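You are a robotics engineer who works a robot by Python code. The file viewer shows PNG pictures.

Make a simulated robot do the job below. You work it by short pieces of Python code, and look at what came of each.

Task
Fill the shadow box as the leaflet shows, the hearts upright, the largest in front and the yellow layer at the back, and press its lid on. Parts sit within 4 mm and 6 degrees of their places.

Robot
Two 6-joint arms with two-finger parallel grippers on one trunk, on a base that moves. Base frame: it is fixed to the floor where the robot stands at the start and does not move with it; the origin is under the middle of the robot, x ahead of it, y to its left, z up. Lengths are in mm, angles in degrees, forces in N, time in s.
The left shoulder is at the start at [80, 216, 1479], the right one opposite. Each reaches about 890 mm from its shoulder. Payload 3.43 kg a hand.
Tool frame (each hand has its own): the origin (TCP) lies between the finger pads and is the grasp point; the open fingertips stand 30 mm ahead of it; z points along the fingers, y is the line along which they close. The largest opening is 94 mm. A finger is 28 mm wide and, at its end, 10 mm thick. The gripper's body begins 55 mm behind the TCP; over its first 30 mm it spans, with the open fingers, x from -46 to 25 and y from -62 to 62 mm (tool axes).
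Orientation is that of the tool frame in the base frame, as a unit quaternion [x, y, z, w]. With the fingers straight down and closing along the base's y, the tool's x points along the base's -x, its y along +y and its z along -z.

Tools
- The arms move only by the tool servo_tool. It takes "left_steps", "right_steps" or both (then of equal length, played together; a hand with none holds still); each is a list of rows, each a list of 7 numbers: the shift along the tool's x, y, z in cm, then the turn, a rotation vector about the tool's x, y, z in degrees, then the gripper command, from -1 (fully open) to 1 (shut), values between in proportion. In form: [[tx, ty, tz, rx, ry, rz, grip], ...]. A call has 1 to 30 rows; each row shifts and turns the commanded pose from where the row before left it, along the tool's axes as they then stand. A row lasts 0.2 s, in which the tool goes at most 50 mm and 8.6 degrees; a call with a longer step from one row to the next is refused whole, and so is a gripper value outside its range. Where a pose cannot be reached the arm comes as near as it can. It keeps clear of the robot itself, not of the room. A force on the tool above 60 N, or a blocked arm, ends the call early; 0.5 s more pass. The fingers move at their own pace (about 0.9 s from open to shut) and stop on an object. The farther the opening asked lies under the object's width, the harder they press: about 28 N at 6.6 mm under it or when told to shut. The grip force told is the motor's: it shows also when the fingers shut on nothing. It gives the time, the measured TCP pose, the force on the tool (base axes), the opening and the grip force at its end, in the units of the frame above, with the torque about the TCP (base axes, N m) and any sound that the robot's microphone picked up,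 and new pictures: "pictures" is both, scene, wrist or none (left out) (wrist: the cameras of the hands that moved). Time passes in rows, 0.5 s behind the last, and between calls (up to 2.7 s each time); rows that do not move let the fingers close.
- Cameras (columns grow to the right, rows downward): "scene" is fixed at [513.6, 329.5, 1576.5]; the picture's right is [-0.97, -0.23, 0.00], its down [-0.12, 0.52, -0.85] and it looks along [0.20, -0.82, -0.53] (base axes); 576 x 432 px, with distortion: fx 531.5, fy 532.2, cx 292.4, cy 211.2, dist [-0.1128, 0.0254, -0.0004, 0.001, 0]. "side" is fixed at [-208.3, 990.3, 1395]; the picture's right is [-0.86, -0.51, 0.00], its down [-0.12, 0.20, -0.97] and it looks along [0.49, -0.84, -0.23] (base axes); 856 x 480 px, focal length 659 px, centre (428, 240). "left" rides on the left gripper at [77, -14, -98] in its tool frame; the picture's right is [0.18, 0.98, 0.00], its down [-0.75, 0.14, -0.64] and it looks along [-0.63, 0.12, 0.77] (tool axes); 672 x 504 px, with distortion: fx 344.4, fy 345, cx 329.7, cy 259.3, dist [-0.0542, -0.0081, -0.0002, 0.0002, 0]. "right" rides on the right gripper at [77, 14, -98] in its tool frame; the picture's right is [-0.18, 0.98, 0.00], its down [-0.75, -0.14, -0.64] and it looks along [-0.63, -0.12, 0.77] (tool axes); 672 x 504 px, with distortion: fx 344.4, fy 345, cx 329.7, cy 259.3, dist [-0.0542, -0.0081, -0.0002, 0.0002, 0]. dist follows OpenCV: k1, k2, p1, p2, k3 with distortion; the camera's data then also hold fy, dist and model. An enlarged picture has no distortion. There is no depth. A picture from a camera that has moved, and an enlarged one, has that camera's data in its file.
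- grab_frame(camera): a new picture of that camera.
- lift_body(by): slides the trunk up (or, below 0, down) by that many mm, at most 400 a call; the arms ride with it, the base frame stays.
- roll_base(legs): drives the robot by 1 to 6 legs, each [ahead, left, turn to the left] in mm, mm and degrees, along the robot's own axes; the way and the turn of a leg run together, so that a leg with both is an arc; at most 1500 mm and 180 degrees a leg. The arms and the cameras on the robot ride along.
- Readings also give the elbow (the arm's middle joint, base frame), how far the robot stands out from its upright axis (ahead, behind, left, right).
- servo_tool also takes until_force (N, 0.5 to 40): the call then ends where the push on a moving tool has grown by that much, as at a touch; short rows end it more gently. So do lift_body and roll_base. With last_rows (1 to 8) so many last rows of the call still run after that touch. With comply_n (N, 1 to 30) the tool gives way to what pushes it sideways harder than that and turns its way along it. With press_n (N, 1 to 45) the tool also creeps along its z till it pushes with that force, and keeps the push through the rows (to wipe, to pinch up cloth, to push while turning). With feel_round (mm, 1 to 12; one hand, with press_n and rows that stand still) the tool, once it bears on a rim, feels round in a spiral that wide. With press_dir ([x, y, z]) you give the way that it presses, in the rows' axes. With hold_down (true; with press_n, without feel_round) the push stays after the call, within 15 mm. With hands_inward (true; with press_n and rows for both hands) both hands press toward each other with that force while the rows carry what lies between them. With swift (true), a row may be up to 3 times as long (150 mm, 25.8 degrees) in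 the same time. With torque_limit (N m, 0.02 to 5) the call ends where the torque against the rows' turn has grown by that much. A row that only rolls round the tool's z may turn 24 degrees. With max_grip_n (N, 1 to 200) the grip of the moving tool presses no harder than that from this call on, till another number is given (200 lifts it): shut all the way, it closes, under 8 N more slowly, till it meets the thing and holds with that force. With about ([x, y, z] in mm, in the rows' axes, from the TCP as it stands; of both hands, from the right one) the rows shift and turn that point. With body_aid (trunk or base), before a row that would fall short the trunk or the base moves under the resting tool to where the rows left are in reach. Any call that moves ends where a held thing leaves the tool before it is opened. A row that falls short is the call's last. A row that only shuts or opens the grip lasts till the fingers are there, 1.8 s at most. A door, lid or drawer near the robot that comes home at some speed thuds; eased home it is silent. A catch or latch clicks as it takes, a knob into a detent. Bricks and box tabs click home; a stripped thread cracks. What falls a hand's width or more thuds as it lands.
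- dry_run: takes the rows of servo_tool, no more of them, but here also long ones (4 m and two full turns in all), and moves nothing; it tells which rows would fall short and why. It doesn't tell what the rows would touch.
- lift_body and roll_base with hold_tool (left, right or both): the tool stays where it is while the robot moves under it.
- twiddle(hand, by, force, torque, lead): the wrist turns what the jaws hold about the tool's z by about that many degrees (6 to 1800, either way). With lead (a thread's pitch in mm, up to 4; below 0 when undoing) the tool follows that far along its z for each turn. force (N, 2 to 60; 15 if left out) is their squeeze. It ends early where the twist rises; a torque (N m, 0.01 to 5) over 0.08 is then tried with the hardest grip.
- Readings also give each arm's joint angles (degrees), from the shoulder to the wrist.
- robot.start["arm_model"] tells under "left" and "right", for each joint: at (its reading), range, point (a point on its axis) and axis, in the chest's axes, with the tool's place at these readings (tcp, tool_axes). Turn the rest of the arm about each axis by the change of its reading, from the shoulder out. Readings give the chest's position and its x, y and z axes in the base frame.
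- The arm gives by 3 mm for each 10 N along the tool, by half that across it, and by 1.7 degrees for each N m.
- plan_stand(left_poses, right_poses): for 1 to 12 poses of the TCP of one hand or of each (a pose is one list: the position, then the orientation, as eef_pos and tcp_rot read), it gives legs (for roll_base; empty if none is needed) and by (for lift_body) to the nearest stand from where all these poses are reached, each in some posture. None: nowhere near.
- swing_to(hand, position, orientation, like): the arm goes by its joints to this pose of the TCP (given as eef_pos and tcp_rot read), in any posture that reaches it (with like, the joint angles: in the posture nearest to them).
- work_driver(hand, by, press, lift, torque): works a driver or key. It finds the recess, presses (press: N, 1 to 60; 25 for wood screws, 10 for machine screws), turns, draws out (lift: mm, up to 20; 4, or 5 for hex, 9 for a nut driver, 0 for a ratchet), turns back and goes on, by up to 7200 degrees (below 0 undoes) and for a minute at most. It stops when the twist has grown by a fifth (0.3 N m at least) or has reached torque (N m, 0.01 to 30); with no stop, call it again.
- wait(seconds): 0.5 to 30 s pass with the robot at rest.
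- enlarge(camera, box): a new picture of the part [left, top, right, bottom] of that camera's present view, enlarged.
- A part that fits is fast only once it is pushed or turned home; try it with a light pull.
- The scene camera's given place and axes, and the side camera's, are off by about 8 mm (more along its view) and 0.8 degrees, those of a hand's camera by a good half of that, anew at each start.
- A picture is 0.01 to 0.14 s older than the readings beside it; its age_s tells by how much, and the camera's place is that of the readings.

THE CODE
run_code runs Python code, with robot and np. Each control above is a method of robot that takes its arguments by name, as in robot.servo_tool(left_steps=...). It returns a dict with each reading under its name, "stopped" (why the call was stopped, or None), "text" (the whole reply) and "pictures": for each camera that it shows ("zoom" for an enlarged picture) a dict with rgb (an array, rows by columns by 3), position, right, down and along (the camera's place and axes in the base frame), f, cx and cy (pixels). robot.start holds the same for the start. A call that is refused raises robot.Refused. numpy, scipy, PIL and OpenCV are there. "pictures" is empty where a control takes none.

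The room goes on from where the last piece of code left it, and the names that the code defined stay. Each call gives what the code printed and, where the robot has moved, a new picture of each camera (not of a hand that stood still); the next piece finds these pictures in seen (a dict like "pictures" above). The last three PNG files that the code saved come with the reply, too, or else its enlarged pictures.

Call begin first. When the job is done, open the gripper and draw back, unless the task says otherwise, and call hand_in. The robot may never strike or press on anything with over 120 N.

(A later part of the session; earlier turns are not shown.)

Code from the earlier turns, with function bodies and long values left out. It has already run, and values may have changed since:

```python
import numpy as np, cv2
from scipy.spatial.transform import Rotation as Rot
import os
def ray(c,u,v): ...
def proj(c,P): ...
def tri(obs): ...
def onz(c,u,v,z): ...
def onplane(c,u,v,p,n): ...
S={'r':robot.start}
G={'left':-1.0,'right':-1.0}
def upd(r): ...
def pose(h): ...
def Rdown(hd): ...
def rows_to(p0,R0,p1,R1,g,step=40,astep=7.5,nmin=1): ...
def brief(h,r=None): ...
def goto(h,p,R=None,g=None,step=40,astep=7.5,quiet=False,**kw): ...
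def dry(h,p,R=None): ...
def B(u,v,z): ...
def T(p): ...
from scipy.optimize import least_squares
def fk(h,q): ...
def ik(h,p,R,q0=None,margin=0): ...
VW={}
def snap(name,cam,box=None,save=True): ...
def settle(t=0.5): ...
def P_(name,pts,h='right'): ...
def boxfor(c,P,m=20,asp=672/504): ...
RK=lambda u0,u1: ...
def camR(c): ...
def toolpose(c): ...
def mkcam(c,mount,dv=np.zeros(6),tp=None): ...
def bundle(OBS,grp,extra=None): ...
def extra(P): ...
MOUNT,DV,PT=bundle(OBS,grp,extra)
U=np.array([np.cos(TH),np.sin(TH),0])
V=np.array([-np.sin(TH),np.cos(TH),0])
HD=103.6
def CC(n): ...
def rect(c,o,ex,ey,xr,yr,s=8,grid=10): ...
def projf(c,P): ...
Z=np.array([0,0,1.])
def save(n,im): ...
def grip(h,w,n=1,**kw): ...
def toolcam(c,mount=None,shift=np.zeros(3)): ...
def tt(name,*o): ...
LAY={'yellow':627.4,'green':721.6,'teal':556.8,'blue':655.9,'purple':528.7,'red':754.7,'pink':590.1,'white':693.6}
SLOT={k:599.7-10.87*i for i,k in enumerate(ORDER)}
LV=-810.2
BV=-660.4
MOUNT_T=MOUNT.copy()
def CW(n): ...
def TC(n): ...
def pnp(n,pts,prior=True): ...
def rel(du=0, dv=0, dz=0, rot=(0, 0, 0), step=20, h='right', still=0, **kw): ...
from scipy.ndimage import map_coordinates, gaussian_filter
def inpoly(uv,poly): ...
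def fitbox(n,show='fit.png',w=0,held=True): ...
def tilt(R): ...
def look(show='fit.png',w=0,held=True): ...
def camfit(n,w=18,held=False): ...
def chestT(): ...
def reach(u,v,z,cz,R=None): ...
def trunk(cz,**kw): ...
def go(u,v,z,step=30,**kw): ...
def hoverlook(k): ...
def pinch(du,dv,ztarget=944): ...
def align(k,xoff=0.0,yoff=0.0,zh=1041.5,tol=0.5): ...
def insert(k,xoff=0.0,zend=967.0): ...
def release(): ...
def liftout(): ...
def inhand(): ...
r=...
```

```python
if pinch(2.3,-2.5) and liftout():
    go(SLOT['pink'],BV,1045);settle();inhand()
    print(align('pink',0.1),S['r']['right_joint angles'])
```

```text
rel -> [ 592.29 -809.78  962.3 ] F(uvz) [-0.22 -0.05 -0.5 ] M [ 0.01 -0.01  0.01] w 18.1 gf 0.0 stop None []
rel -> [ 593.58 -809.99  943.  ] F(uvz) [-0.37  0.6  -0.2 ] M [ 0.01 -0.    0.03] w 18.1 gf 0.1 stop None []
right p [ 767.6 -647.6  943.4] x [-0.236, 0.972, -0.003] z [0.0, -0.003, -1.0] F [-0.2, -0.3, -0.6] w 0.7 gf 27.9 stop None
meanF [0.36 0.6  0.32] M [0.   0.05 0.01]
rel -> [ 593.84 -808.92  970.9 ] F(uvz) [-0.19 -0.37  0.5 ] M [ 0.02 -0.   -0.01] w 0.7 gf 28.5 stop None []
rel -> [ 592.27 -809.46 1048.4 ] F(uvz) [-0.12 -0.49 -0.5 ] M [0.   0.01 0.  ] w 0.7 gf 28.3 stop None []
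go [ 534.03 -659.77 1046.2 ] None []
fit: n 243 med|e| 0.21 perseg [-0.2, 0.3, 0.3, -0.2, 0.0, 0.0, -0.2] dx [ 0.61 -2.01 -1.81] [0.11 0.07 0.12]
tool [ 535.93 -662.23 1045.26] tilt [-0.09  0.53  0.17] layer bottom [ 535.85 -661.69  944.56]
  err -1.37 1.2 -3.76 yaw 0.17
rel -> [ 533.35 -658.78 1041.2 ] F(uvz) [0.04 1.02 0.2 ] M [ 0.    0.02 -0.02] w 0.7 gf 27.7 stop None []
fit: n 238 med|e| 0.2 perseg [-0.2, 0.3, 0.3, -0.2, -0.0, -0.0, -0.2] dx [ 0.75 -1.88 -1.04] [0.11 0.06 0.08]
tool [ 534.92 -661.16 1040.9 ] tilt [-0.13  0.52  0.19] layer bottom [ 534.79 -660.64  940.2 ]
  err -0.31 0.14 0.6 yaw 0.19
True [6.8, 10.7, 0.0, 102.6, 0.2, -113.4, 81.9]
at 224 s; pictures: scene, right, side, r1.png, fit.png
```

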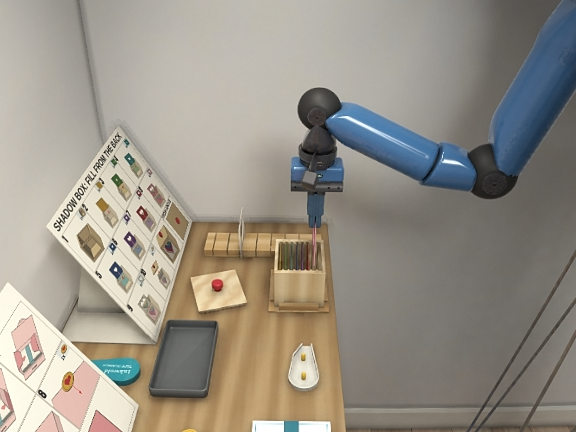

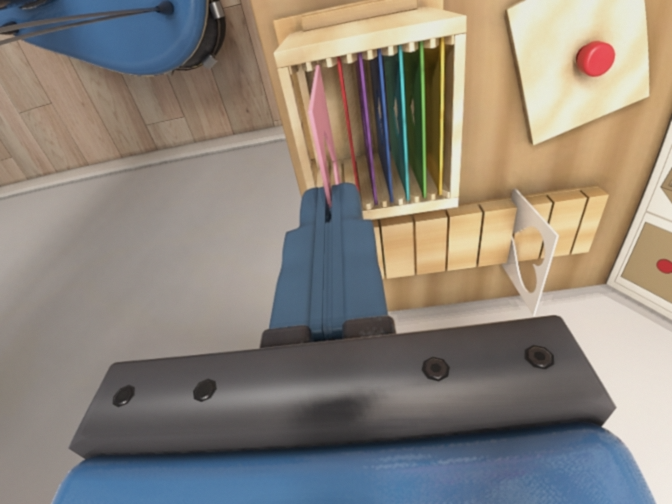

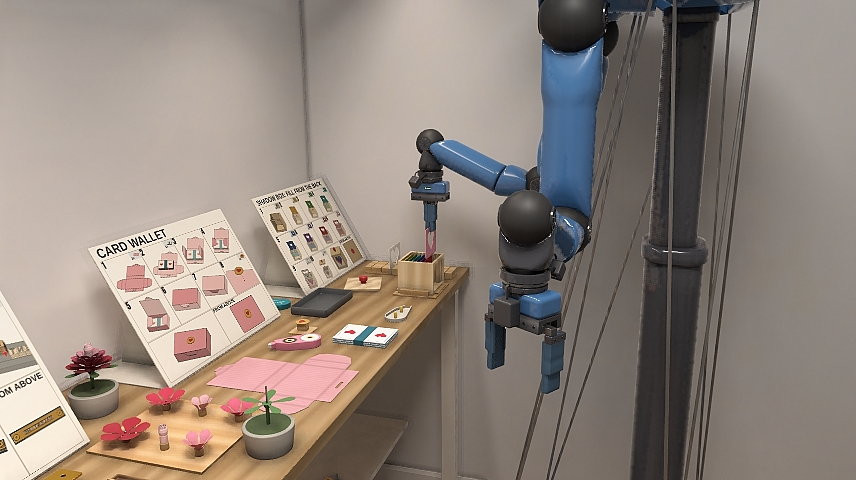

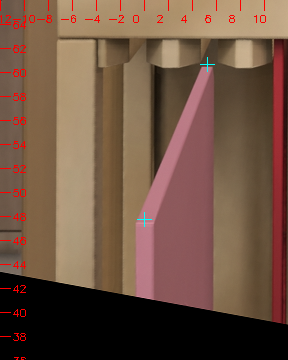

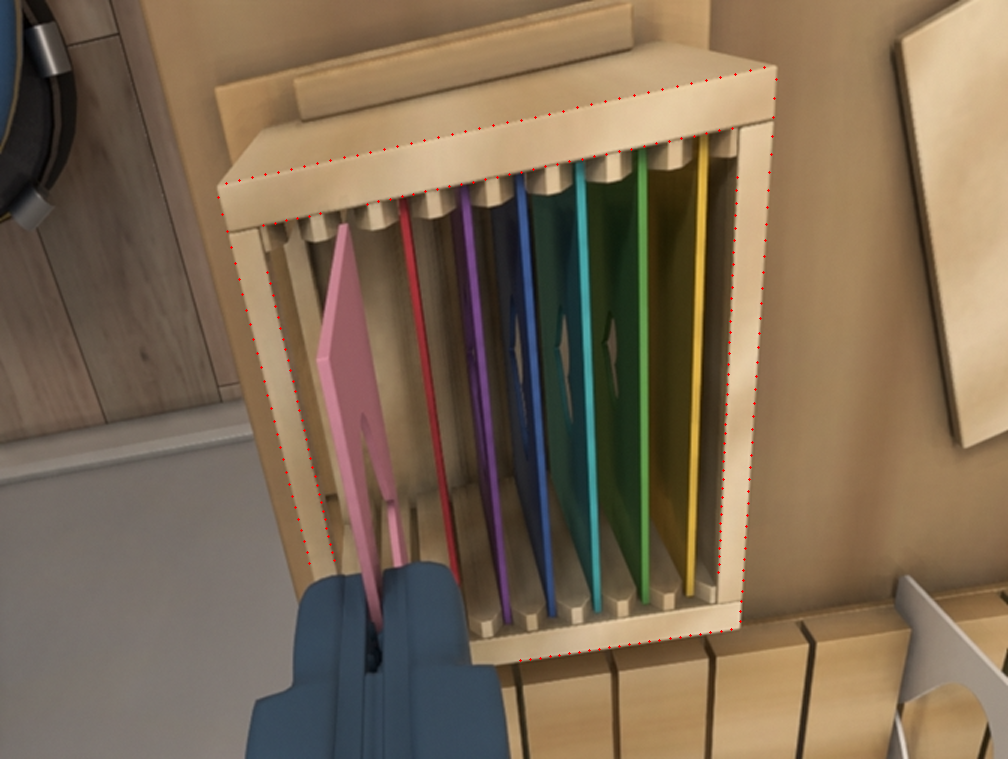

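```python
if insert('pink',0.0):
    release();os.remove('fit.png')
    go(620,-750,1050);go(680,-800,1075);trunk(1420);go(LAY['white'],LV,990);go(LAY['white'],LV,962)
    hoverlook('white')
```

```text
rel -> [ 533.97 -661.3  1015.9 ] F(uvz) [ 0.9  -0.53 -0.2 ] M [ 0.01  0.06 -0.03] w 0.7 gf 28.3 stop None []
fit: n 227 med|e| 0.19 perseg [-0.1, 0.3, 0.3, -0.2, 0.0, 0.0, -0.2] dx [ 0.7  -0.51 -0.84] [0.14 0.07 0.08]
tool [ 535.31 -661.63 1016.04] tilt [-0.14  0.59  0.17] layer bottom [ 535.16 -661.05  915.34]
rel -> [ 532.43 -660.    968.6 ] F(uvz) [-0.34  0.7   0.  ] M [ 0.01 -0.   -0.01] w 0.7 gf 28.0 stop None []
fit: n 211 med|e| 0.23 perseg [-0.2, 0.3, 0.2, -0.3, -0.0, -0.0, -0.2] dx [ 1.19 -1.2   0.28] [0.13 0.04 0.06]
tool [ 534.09 -661.35  969.06] tilt [-0.1   0.54  0.15] layer bottom [ 533.98 -660.8   868.37]
rel -> [ 532.44 -660.83  966.4 ] F(uvz) [-0.08  0.53  0.  ] M [-0.01 -0.02 -0.03] w 0.7 gf 27.9 stop None []
right p [ 673.1 -517.   966.2] x [-0.236, 0.972, 0.004] z [-0.002, 0.004, -1.0] F [0.0, 0.4, 0.4] w 17.9 gf 0.0 stop None
rel -> [ 533.67 -659.99 1011.1 ] F(uvz) [0.17 0.27 0.1 ] M [-0.    0.03  0.01] w 17.9 gf 0.0 stop None []
go [ 620.01 -750.95 1051.7 ] None []
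go [ 681.15 -798.87 1073.8 ] None []
trunk 1420.6 [ 680.38 -799.92  991.2 ] None
go [ 692.79 -807.75  990.2 ] None []
go [ 693.5  -811.63  962.  ] None []
tool [ 694.3  -812.27  962.62] tilt [ 0.13  0.44 -0.21] h 37.61586123779966
at 241 s; pictures: scene, right, left, side, r2.png, r1.png
```

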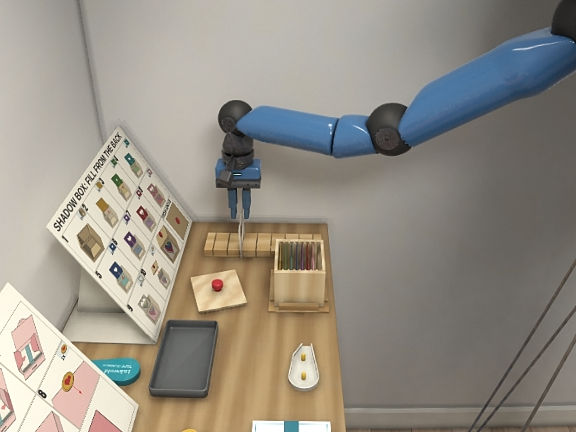

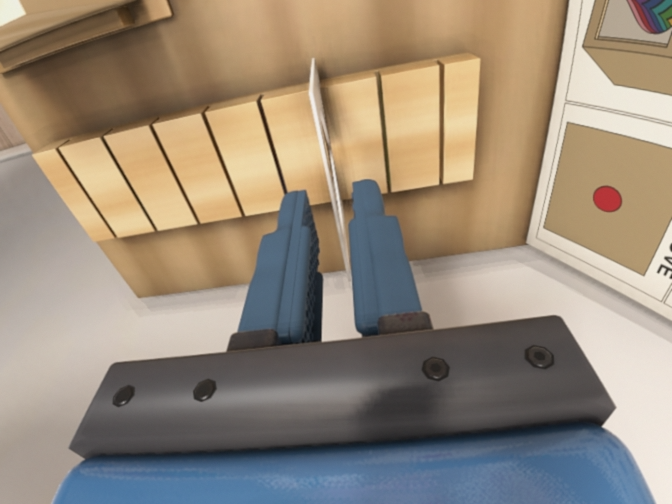

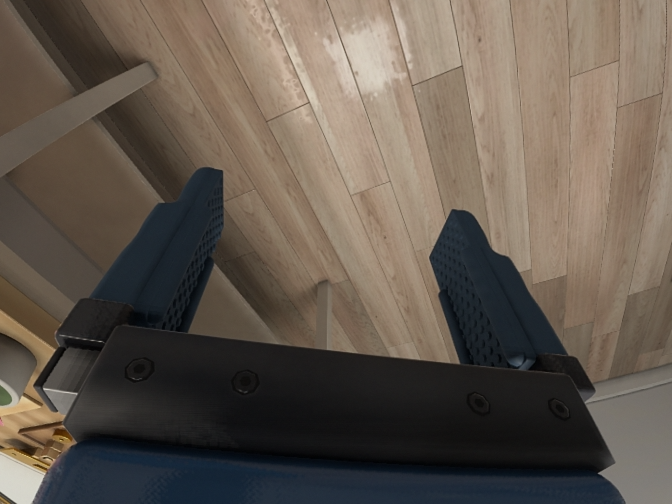

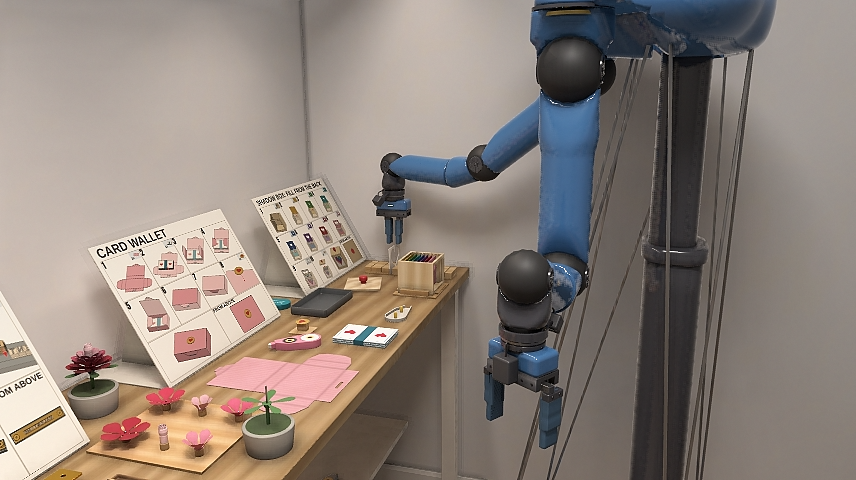

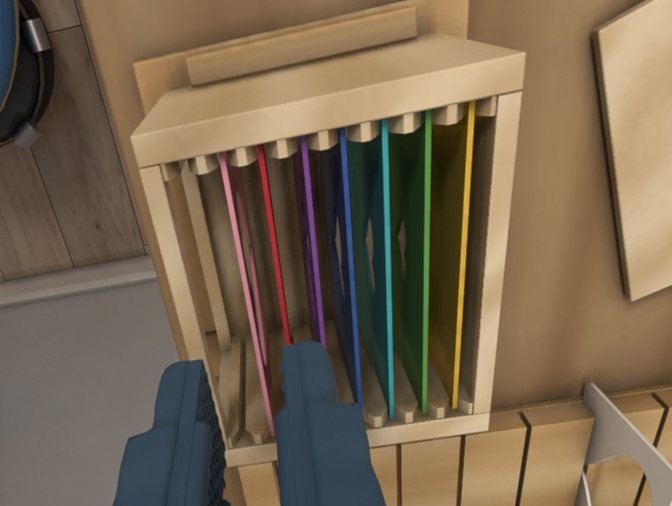

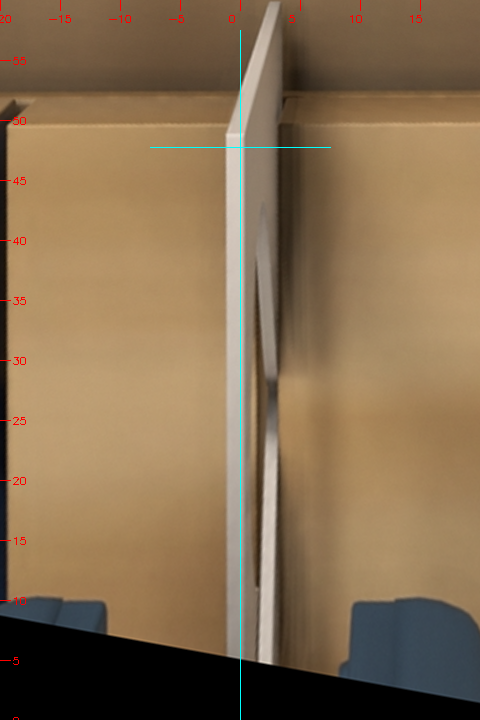

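```python
if pinch(-2.3,1.15) and liftout():
    trunk(1506);go(660,-770,1075);go(600,-710,1052);go(SLOT['white'],BV,1044);settle();inhand()
    print(align('white',0.0,zh=1040.5),S['r']['right_joint angles'])
```

```text
rel -> [ 691.8  -811.83  960.1 ] F(uvz) [-0.9   0.11  0.5 ] M [-0.02  0.01 -0.05] w 17.9 gf 0.0 stop None []
rel -> [ 693.22 -809.81  942.  ] F(uvz) [-0.36 -0.22 -0.1 ] M [-0.01  0.02  0.01] w 17.9 gf 0.1 stop None []
right p [ 863.9 -624.1  941.7] x [-0.232, 0.973, 0.004] z [-0.002, 0.004, -1.0] F [-1.1, -0.5, -0.8] w 0.9 gf 28.1 stop None
meanF [-1.05 -0.14 -0.34] M [-0.03  0.08  0.04]
rel -> [ 692.05 -809.12  970.6 ] F(uvz) [ 0.51 -0.02 -0.7 ] M [ 0.01 -0.02  0.03] w 0.9 gf 27.7 stop None []
rel -> [ 693.44 -811.   1047.1 ] F(uvz) [ 0.55  1.   -0.3 ] M [ 0.    0.   -0.04] w 0.9 gf 27.9 stop None []
trunk 1506.0 [ 692.62 -810.59 1130.9 ] None
go [ 659.26 -771.14 1076.2 ] None []
go [ 601.6  -709.66 1050.1 ] None []
go [ 522.15 -659.98 1044.4 ] None []
fit: n 195 med|e| 0.07 perseg [-0.2, 0.3, 0.4, None, 0.0, 0.0, -0.2] dx [ 1.5  -1.57 -0.21] [ 0.14 -0.01  0.06]
tool [ 523.11 -661.59 1043.6 ] tilt [-0.32  0.56  0.35] layer bottom [ 522.78 -661.03  942.9 ]
  err 0.82 0.63 -3.1 yaw 0.35
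rel -> [ 523.45 -658.03 1042.8 ] F(uvz) [ 0.49 -0.12 -0.3 ] M [ 0.   -0.03  0.02] w 0.9 gf 28.2 stop None []
fit: n 193 med|e| 0.19 perseg [-0.2, 0.3, 0.5, None, 0.0, 0.0, -0.2] dx [ 0.66 -1.57 -1.38] [0.17 0.04 0.11]
tool [ 524.32 -660.25 1041.21] tilt [-0.37  0.46 -0.14] layer bottom [ 523.94 -659.78  940.51]
  err -0.34 -0.61 -0.71 yaw -0.14
rel -> [ 523.75 -660.17 1040.9 ] F(uvz) [-0.34  0.7  -0.2 ] M [-0.02  0.01  0.01] w 0.9 gf 28.1 stop None []
fit: n 193 med|e| 0.16 perseg [-0.1, 0.3, 0.3, None, 0.0, 0.0, -0.2] dx [ 0.6  -0.86 -0.74] [0.16 0.03 0.07]
tool [ 524.53 -661.31 1040.87] tilt [-0.26  0.46 -0.14] layer bottom [ 524.27 -660.84  940.17]
  err -0.66 0.45 -0.37 yaw -0.14
rel -> [ 523.09 -659.49 1041.9 ] F(uvz) [ 0.39  0.32 -0.9 ] M [ 0.01 -0.02 -0.01] w 0.9 gf 28.5 stop None []
fit: n 192 med|e| 0.15 perseg [-0.2, 0.3, 0.3, None, 0.0, 0.0, -0.2] dx [ 0.84 -1.08 -1.34] [0.16 0.04 0.08]
tool [ 523.67 -660.28 1040.61] tilt [-0.29  0.48 -0.13] layer bottom [ 523.37 -659.8   939.91]
  err 0.24 -0.59 -0.11 yaw -0.13
rel -> [ 523.09 -659.49 1041.9 ] F(uvz) [ 1.   -0.14  0.1 ] M [ 0.01  0.02 -0.01] w 0.9 gf 28.1 stop None []
False [7.0, 9.1, 0.0, 104.3, 0.1, -113.6, 82.1]
at 257 s; pictures: scene, right, left, side, r1.png, fit.png
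```

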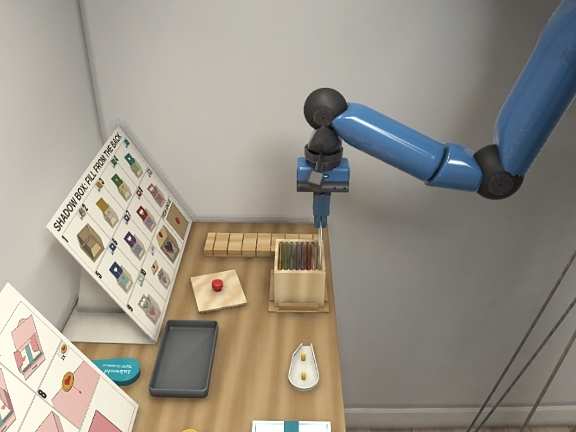

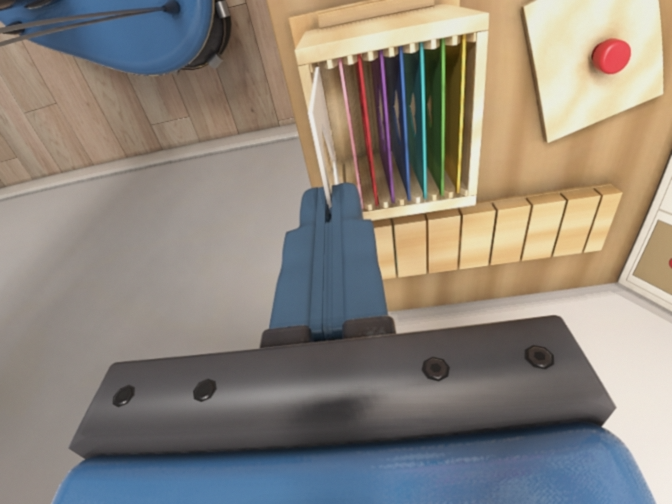

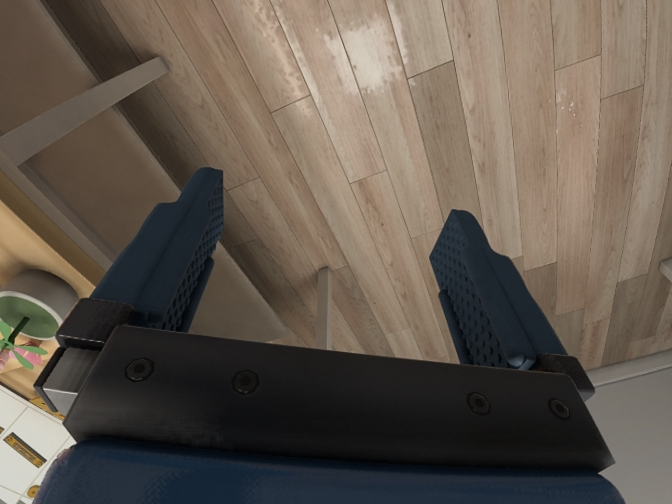

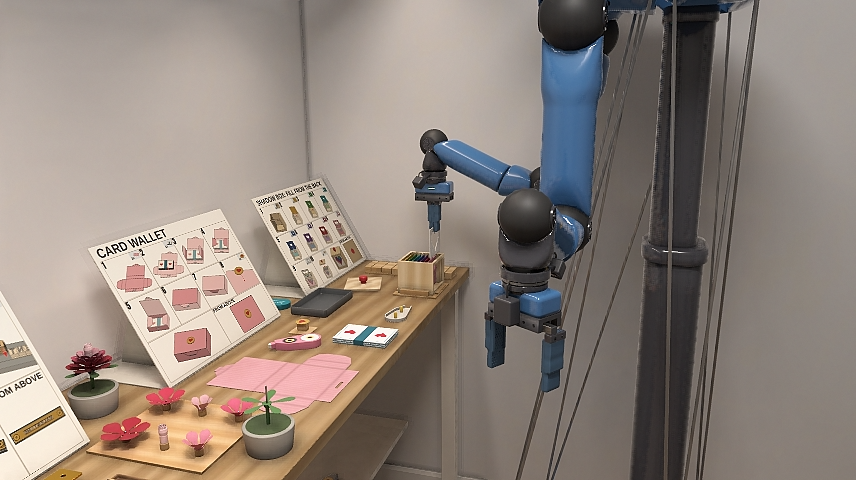

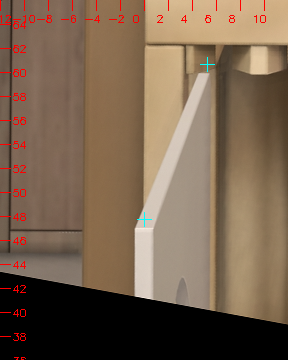

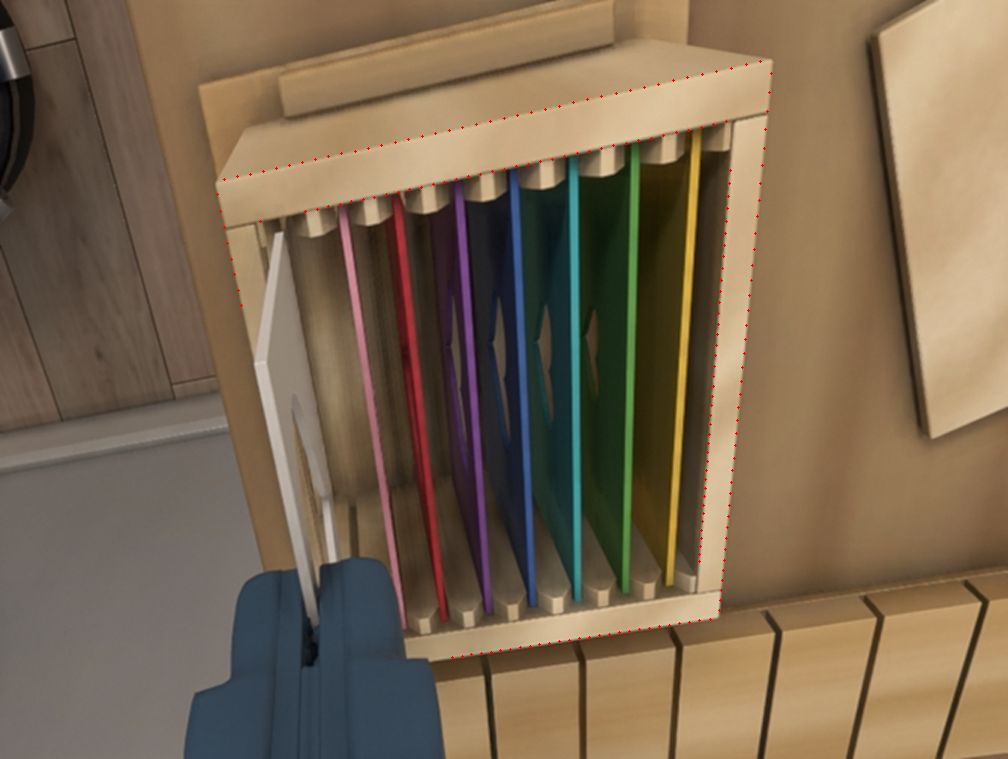

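```python
ok=align('white',-1.0,zh=1040.5,tol=0.7)
if ok and insert('white',-0.9):
    release();os.remove('fit.png')
```

```text
fit: n 192 med|e| 0.02 perseg [-0.2, 0.3, 0.3, None, -0.0, -0.0, -0.2] dx [ 0.85 -1.11 -1.32] [0.16 0.03 0.08]
tool [ 523.67 -660.31 1040.63] tilt [-0.29  0.47 -0.14] layer bottom [ 523.39 -659.83  939.93]
  err 0.22 0.43 -0.13 yaw -0.14
rel -> [ 523.68 -659.63 1016.7 ] F(uvz) [ 0.46 -0.21  0.5 ] M [ 0.01 -0.02  0.02] w 0.9 gf 28.1 stop None []
fit: n 205 med|e| 0.04 perseg [-0.0, 0.3, 0.0, None, 0.0, -0.0, -0.2] dx [ 0.19 -1.27 -0.62] [0.17 0.05 0.04]
tool [ 524.56 -661.01 1016.81] tilt [-0.29  0.59 -0.12] layer bottom [ 524.26 -660.41  916.12]
rel -> [ 521.77 -658.14  967.8 ] F(uvz) [-0.17  0.14  0.5 ] M [-0.02 -0.04  0.02] w 0.9 gf 28.2 stop None []
fit: n 205 med|e| 0.23 perseg [-0.2, 0.3, 0.5, -0.5, 0.0, 0.0, -0.1] dx [ 0.83 -1.44 -1.17] [0.14 0.05 0.09]
tool [ 523.56 -660.03  967.57] tilt [-0.25  0.39 -0.05] layer bottom [ 523.31 -659.64  866.87]
right p [ 661.9 -517.   967.6] x [-0.232, 0.973, 0.002] z [-0.002, 0.001, -1.0] F [0.2, -0.7, 0.2] w 17.9 gf 0.0 stop None
rel -> [ 522.67 -658.26 1013.  ] F(uvz) [-0.57  1.06  0.1 ] M [ 0.01 -0.01 -0.03] w 17.9 gf 0.0 stop None []
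at 267 s; pictures: scene, right, side, r2.png
```

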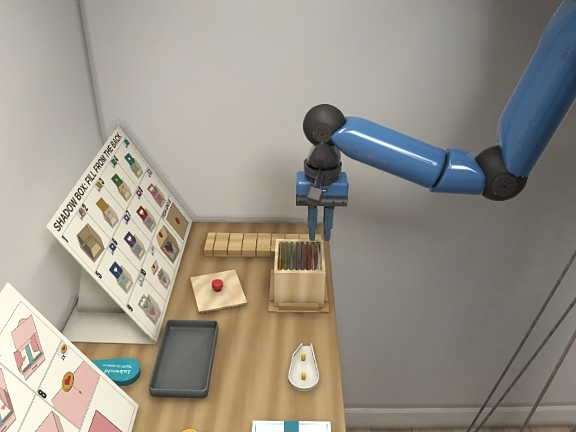

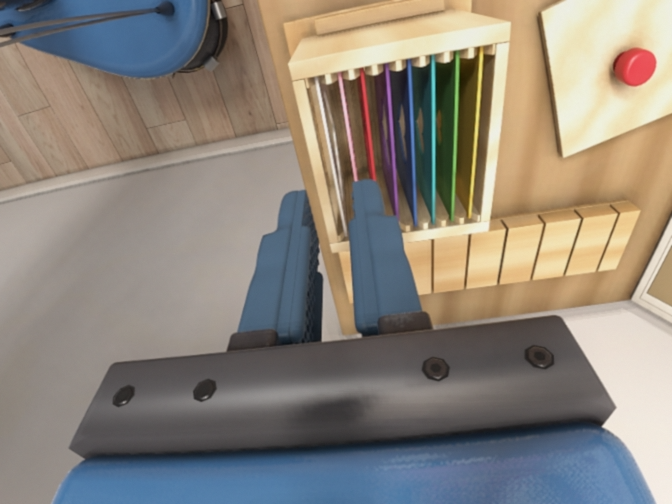

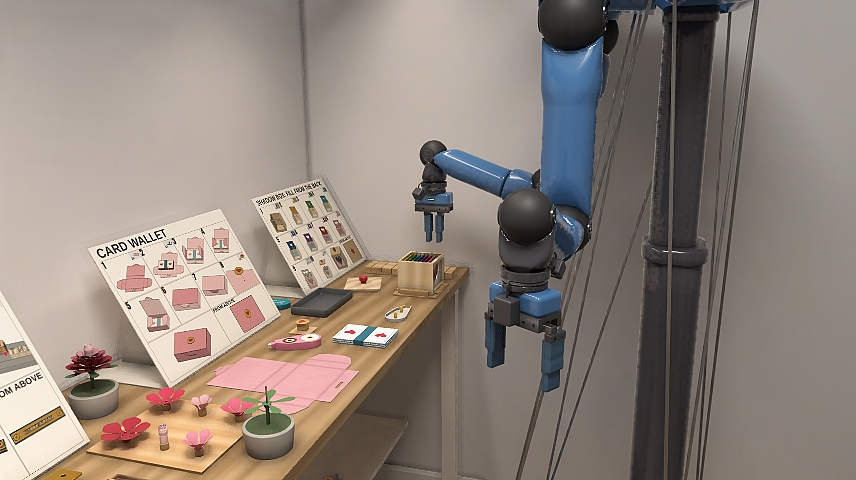

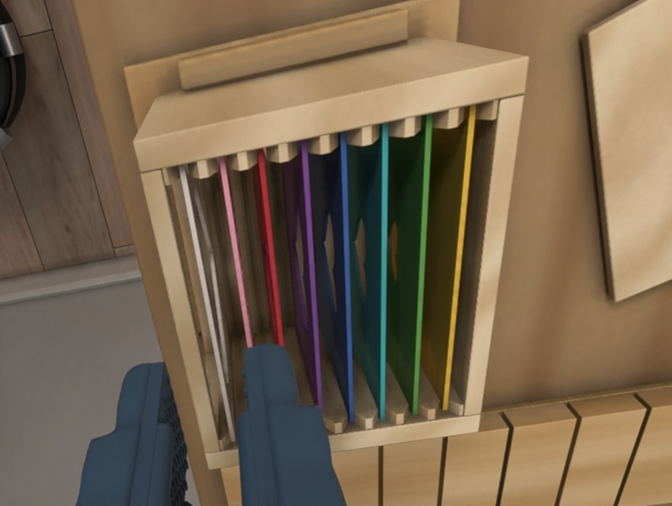

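```python
cfA=camfit('hz');imA=rect(cfA,933.5*Z,U,V,(505,620),(-605,-665),s=8)
G['right']=1-2*50/94
go(640,-660,1012);settle()
p,t=look(show=None,w=50,held=False);cfB=camfit('hz',w=50);imB=rect(cfB,933.5*Z,U,V,(505,620),(-605,-665),s=8)
save('r1.png',np.vstack([imA[:300],imB[:300]]))
c=snap('l0','right');c=snap('l0z','right',[380,0,672,219]);save('r2.png',c['rgb'])
```

```text
fit: n 224 med|e| 0.02 perseg [-0.2, 0.2, -0.0, -0.0, 0.0, 0.0, 0.0] dx [ 0.1  -0.74 -0.79] [0.06 0.07 0.14]
go [ 642.06 -659.78 1012.3 ] None []
fit: n 215 med|e| 0.02 perseg [0.0, 0.0, -0.0, -0.0, -0.0, -0.0, -0.2] dx [-1.17 -0.75 -0.53] [0.11 0.05 0.05]
tool [ 641.46 -660.02 1012.87] tilt [-0.19  0.3  -0.03] layer bottom [ 641.27 -659.72  912.17]
fit: n 215 med|e| 0.02 perseg [0.0, 0.0, -0.0, -0.0, -0.0, -0.0, -0.2] dx [-1.17 -0.75 -0.53] [0.11 0.05 0.05]
at 269 s; pictures: scene, right, side, r1.png, r2.png
```

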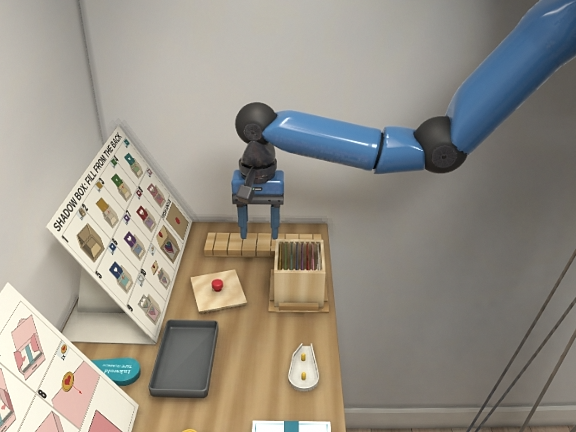

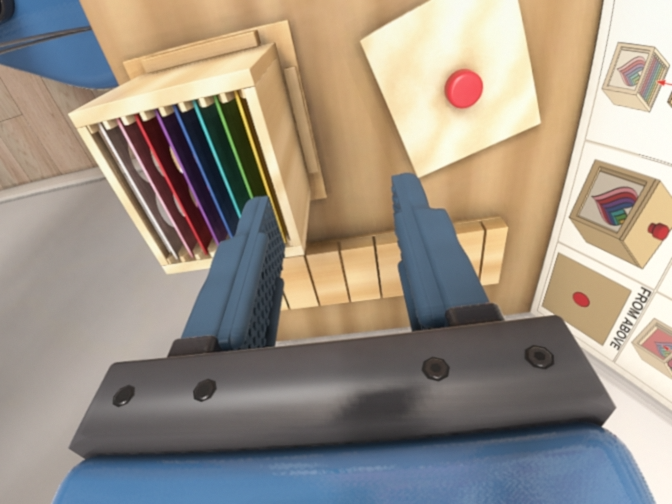

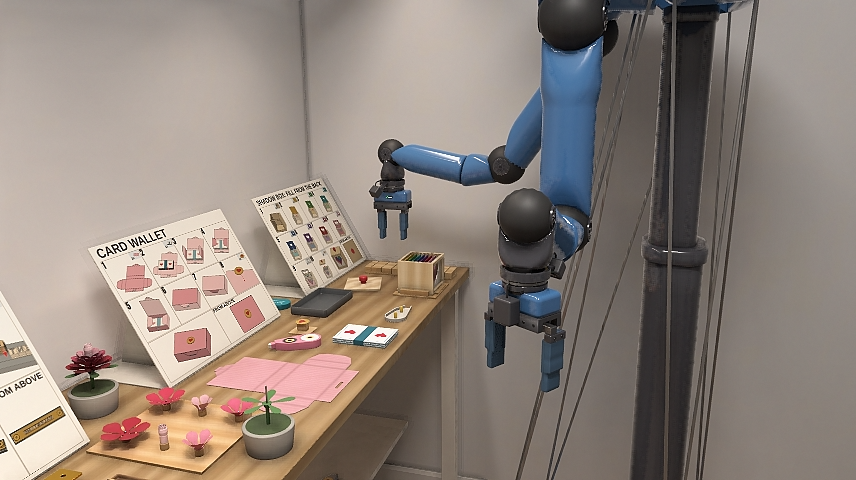

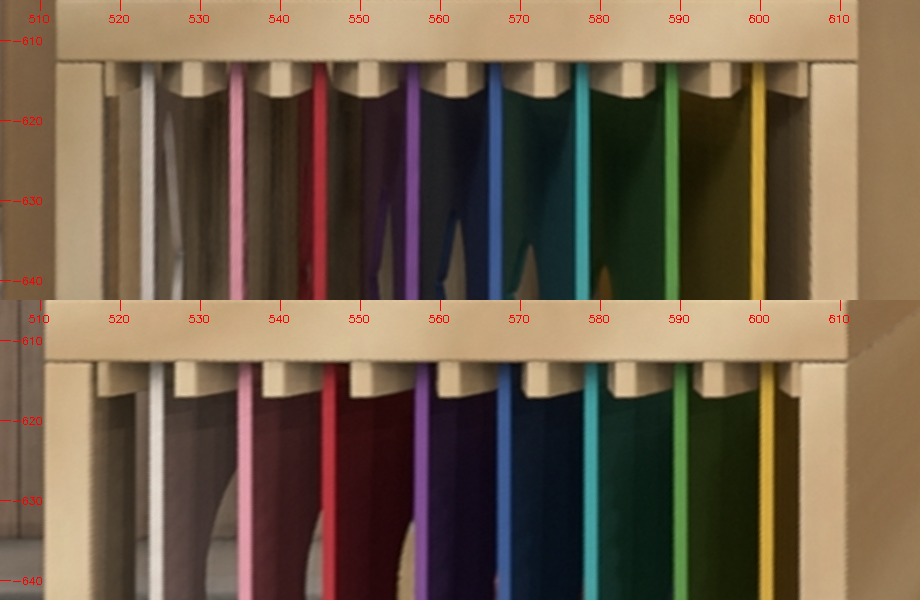

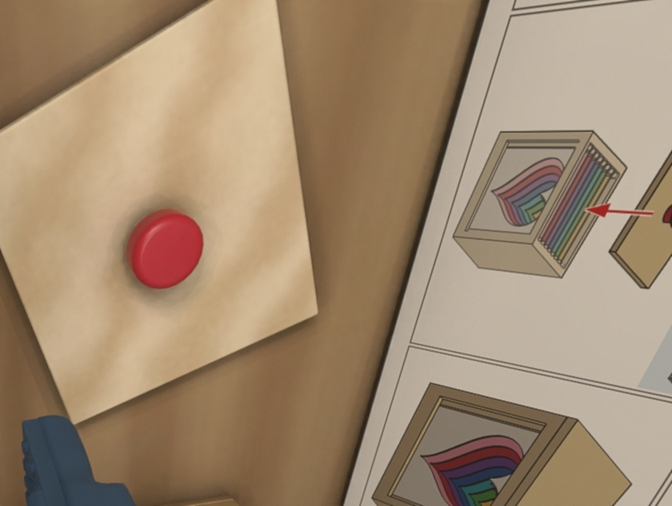

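```python
LC=np.array([B(u,v,849) for u in(655,808) for v in(-575,-725)])
go(700,-630,1030);trunk(1474);settle()
c=snap('l1','right');c=snap('l1z','right',boxfor(mkcam(c,MOUNT_T),LC,2));save('r1.png',c['rgb'])
go(735,-640,1040);trunk(1400);settle()
c=snap('l2','right');c=snap('l2z','right',boxfor(mkcam(c,MOUNT_T),LC,2));save('r2.png',c['rgb'])
c=snap('sl','side',[335,262,395,300]);save('r3.png',c['rgb'])
```

```text
go [ 698.99 -629.   1030.6 ] None []
trunk 1473.6 [ 697.28 -630.54  998.  ] None
go [ 734.69 -640.93 1042.9 ] None []
trunk 1401.7 [ 736.69 -642.03  968.3 ] None
at 275 s; pictures: scene, right, left, side, r1.png, r2.png, r3.png
```

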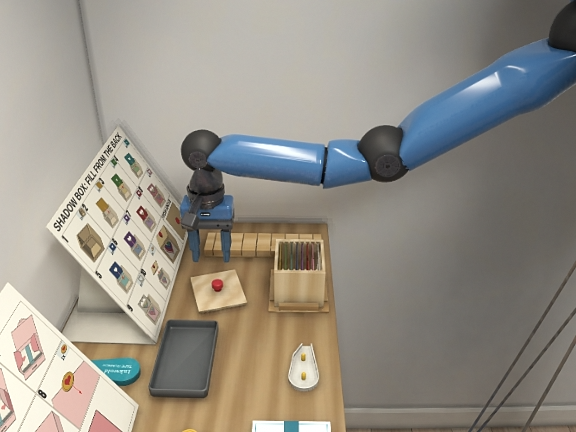

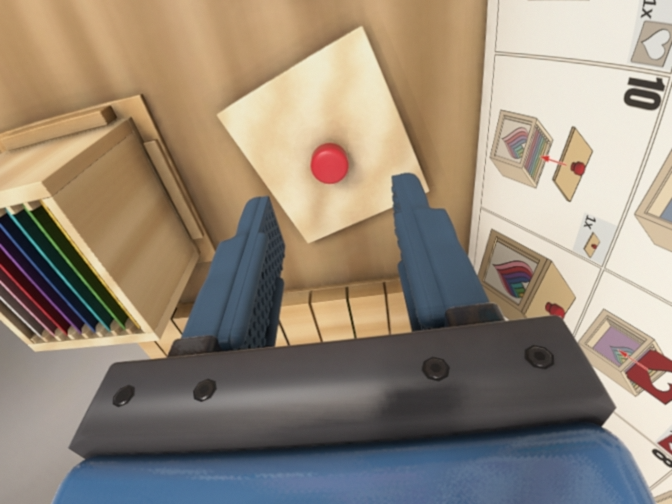

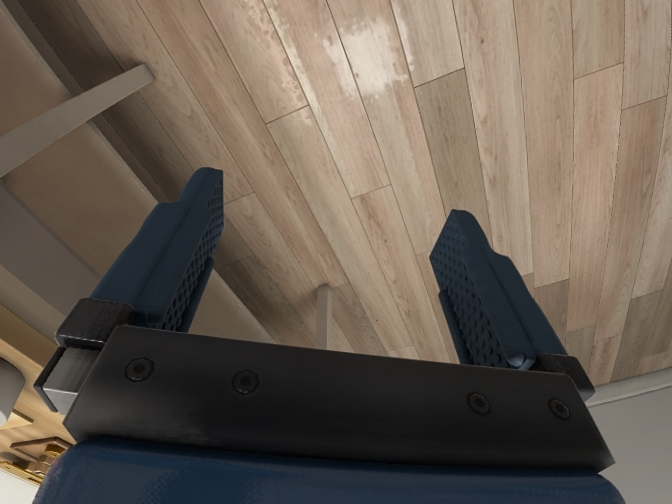

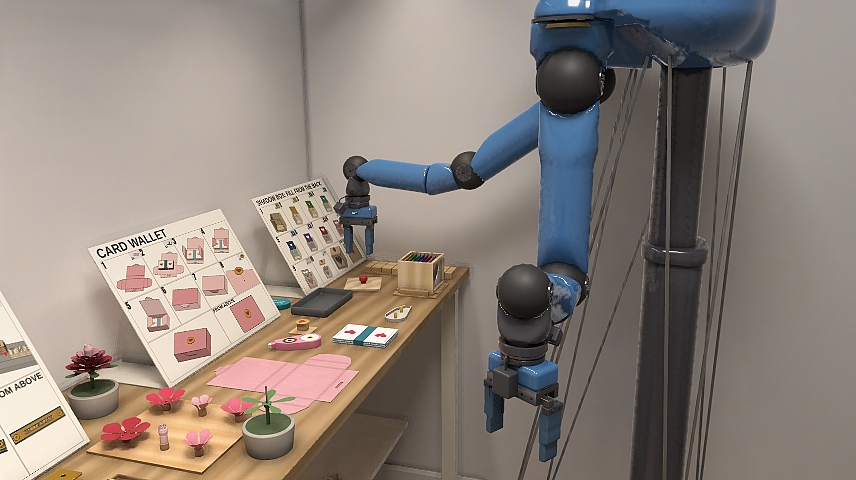

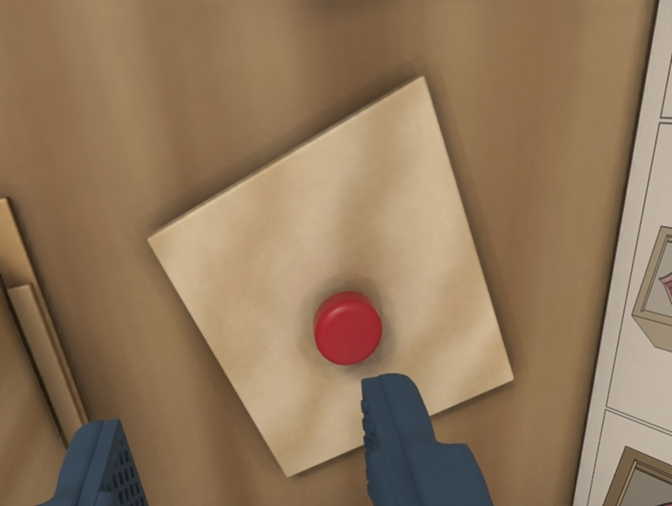

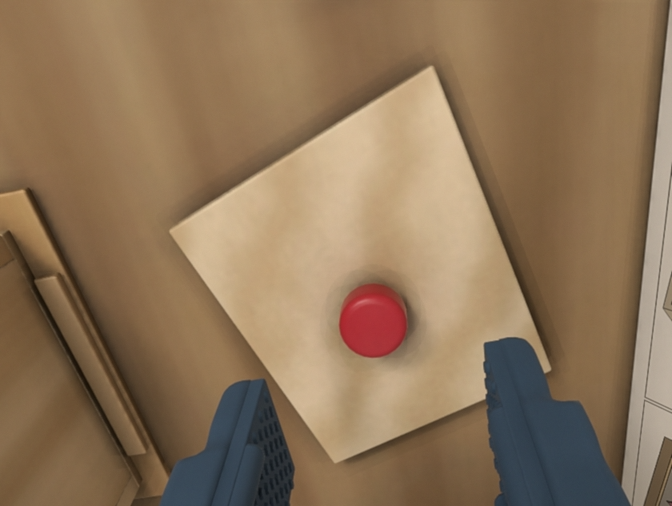

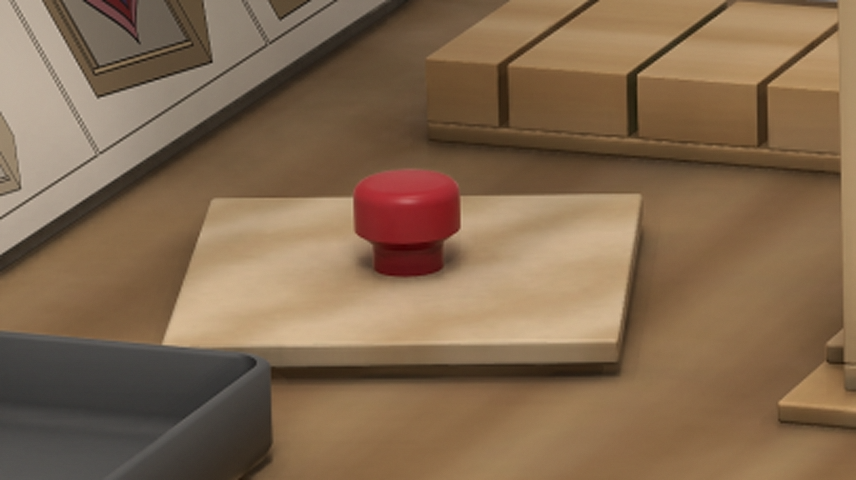

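```python
LO={'l1z':[(148,240),(423,77),(513,379),(289,476)],'l2z':[(170,232),(432,67),(550,370),(336,462)],'l0':[(361,41),None,(541,123),None]}
def f(x):
    cu,cv,cz,a,w,l=x[:6];r=[]
    ca,sa=np.cos(np.radians(a)),np.sin(np.radians(a))
    C=[B(cu+su*w/2*ca-sv*l/2*sa,cv+su*w/2*sa+sv*l/2*ca,cz) for su,sv in[(-1,1),(1,1),(1,-1),(-1,-1)]]
    for i,(n,o) in enumerate(LO.items()):
        dv=x[6+6*i:12+6*i];cc=mkcam(VW[n],MOUNT,dv)
        for P,uv in zip(C,o):
            if uv:r+=list(projf(cc,P)[0]-uv)
        r+=list(dv[:3]/0.8)+list(dv[3:]/0.15)
    return np.array(r)
s=least_squares(f,np.r_[731,-652,849,15,99,112,np.zeros(18)]);print(s.x[:6],s.cost)
def tt(name,*o):
    P,e=tri([(CW(n),u,v) for n,u,v in o]);print(name,T(P),e)
tt('knob',('l1z',348,331),('l2z',373,324),('l0',465,90),('a0',567,56),('a1',373,279))
for n,uv in [('l2z',(340,322)),('l2z',(408,318))]:print(T(onz(CW(n),*uv,862)))
c=VW['sl'];d=np.linalg.norm(c['position']-B(731,-652,855));print('mm/px',d/c['f'])
# leaflet plane
tt('leaflet 10',('l0',607,21),('l2',495,52),('l1z',659,119))
print([T(onz(CW('l2'),*uv,841)) for uv in [(487,20),(470,230)]])
```

```text
[ 730.76 -650.88  852.1    17.97   97.34  110.71] 1.8369958005717624
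knob [ 730.97 -651.85  865.65] [0.8, 0.4, 1.2, 0.5, 0.6]
[ 718.93 -650.47  862.  ]
[ 742.82 -653.15  862.  ]
mm/px 0.22620040121185075
leaflet 10 [ 843.27 -617.7   827.52] [11.0, 6.2, 4.9]
[array([ 829.82, -591.64,  841.  ]), array([ 829.12, -735.22,  841.  ])]
at 275 s; pictures: none, as the robot has not moved
```

```python
RL=Rdown(HD+18)
r=goto('right',B(730.8,-651.5,968),RL);trunk(1345);settle()
print(T(toolpose(snap('l3','right'))[0]))
def lidfit(n,z0,guess=(0,0,0),show='r1.png',w=50,free_tilt=False,size=(112,99)):
    # lid's top rectangle in the tool frame: x,y,z, yaw (,tilts)
    c=VW[n];tc=toolcam(c,MOUNT_T);g=gaussian_filter(c['rgb'].astype(float),(0.9,0.9,0));H,W=g.shape[:2]
    a,b=size[0]/2,size[1]/2
    segs=[((a,-b+2),(a,b-2)),((-a,-b+2),(-a,b-2)),((-a+2,b),(a-2,b)),((-a+2,-b),(a-2,-b))]
    L=[];D=[]
    for p,q in segs:
        p=np.r_[p,0.];q=np.r_[q,0.]
        for t in np.linspace(0,1,50):L.append(p+(q-p)*t);D.append((q-p)/np.linalg.norm(q-p))
    L=np.array(L);D=np.array(D)
    occ=[np.array([[x,s*y,z] for x in(-15,15) for y,z in((w/2-1,31),(w/2+11.5,31),(w/2+16,12),(w/2+18,-50),(w/2-2,-50))],float) for s in(-1,1)]
    polys=[cv2.convexHull(projf(tc,o).astype(np.float32))[:,0] for o in occ]
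    def X(x,P): return P@Rot.from_rotvec([x[4],x[5],x[3]],degrees=True).as_matrix().T+x[:3]
    x=np.array([guess[0],guess[1],z0,guess[2],0,0.])
    for rad in [12,8,5,3,2.5]:
        uv=projf(tc,X(x,L));d=projf(tc,X(x,L+D))-uv;nn=np.stack([-d[:,1],d[:,0]],1);nn/=np.linalg.norm(nn,axis=1)[:,None]
        ok=(uv[:,0]>5)&(uv[:,0]<W-5)&(uv[:,1]>5)&(uv[:,1]<H-5)
        for pl in polys: ok&=inpoly(uv,pl)<-3
        ts=np.arange(-rad,rad+.01,0.25);Q=uv[:,None]+ts[None,:,None]*nn[:,None]
        pr=np.stack([map_coordinates(g[...,k],[Q[...,1],Q[...,0]],order=3,mode='nearest',prefilter=False) for k in range(3)],-1)
        gr=np.linalg.norm(np.gradient(pr,axis=1),axis=2)*4
        j=(gr*np.exp(-0.5*(ts/(rad*0.8))**2)).argmax(1);ok&=(gr[np.arange(len(j)),j]>2.5)&(j>0)&(j<len(ts)-1)
        tgt=uv+ts[j][:,None]*nn
        def f(x):
            e=((projf(tc,X(x,L[ok]))-tgt[ok])*nn[ok]).sum(1);sc=max(rad/4,0.6)
            return np.r_[0.6*np.sign(e)*np.sqrt(np.log1p((e/sc)**2)),(x[2]-z0)/2,x[4:]/(1.5 if free_tilt else 0.2)]
        x=least_squares(f,x).x
    e=((projf(tc,X(x,L))-tgt)*nn).sum(1)
    print('lid in tool',x,'n',[int(ok[i*50:(i+1)*50].sum()) for i in range(4)],'med',np.median(abs(e[ok])).round(2))
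    if show:
        im=cv2.resize(c['rgb'],None,fx=1.5,fy=1.5,interpolation=cv2.INTER_CUBIC)
        for q,o in zip(projf(tc,X(x,L)),ok):
            if o: cv2.circle(im,(int(round((q[0]+.5)*1.5-.5)),int(round((q[1]+.5)*1.5-.5))),1,(255,0,0),-1)
        save(show,im)
    return x
c=snap('l3z','right',[130,0,550,315])
x=lidfit('l3z',toolpose(c)[0][2]-850)
```

```text
right p [ 862.2 -461.2  968.4] x [-0.525, 0.851, -0.003] z [0.004, -0.0, -1.0] F [0.2, 0.1, 0.3] w 49.9 gf 0.1 stop None
trunk 1343.0 [ 730.84 -650.9   910.9 ] None
[ 731.01 -650.82  910.66]
lid in tool [ 0.   -0.05 61.4   0.08  0.01 -0.01] n [50, 34, 29, 25] med 0.0
at 277 s; pictures: scene, right, left, side, r1.png
```

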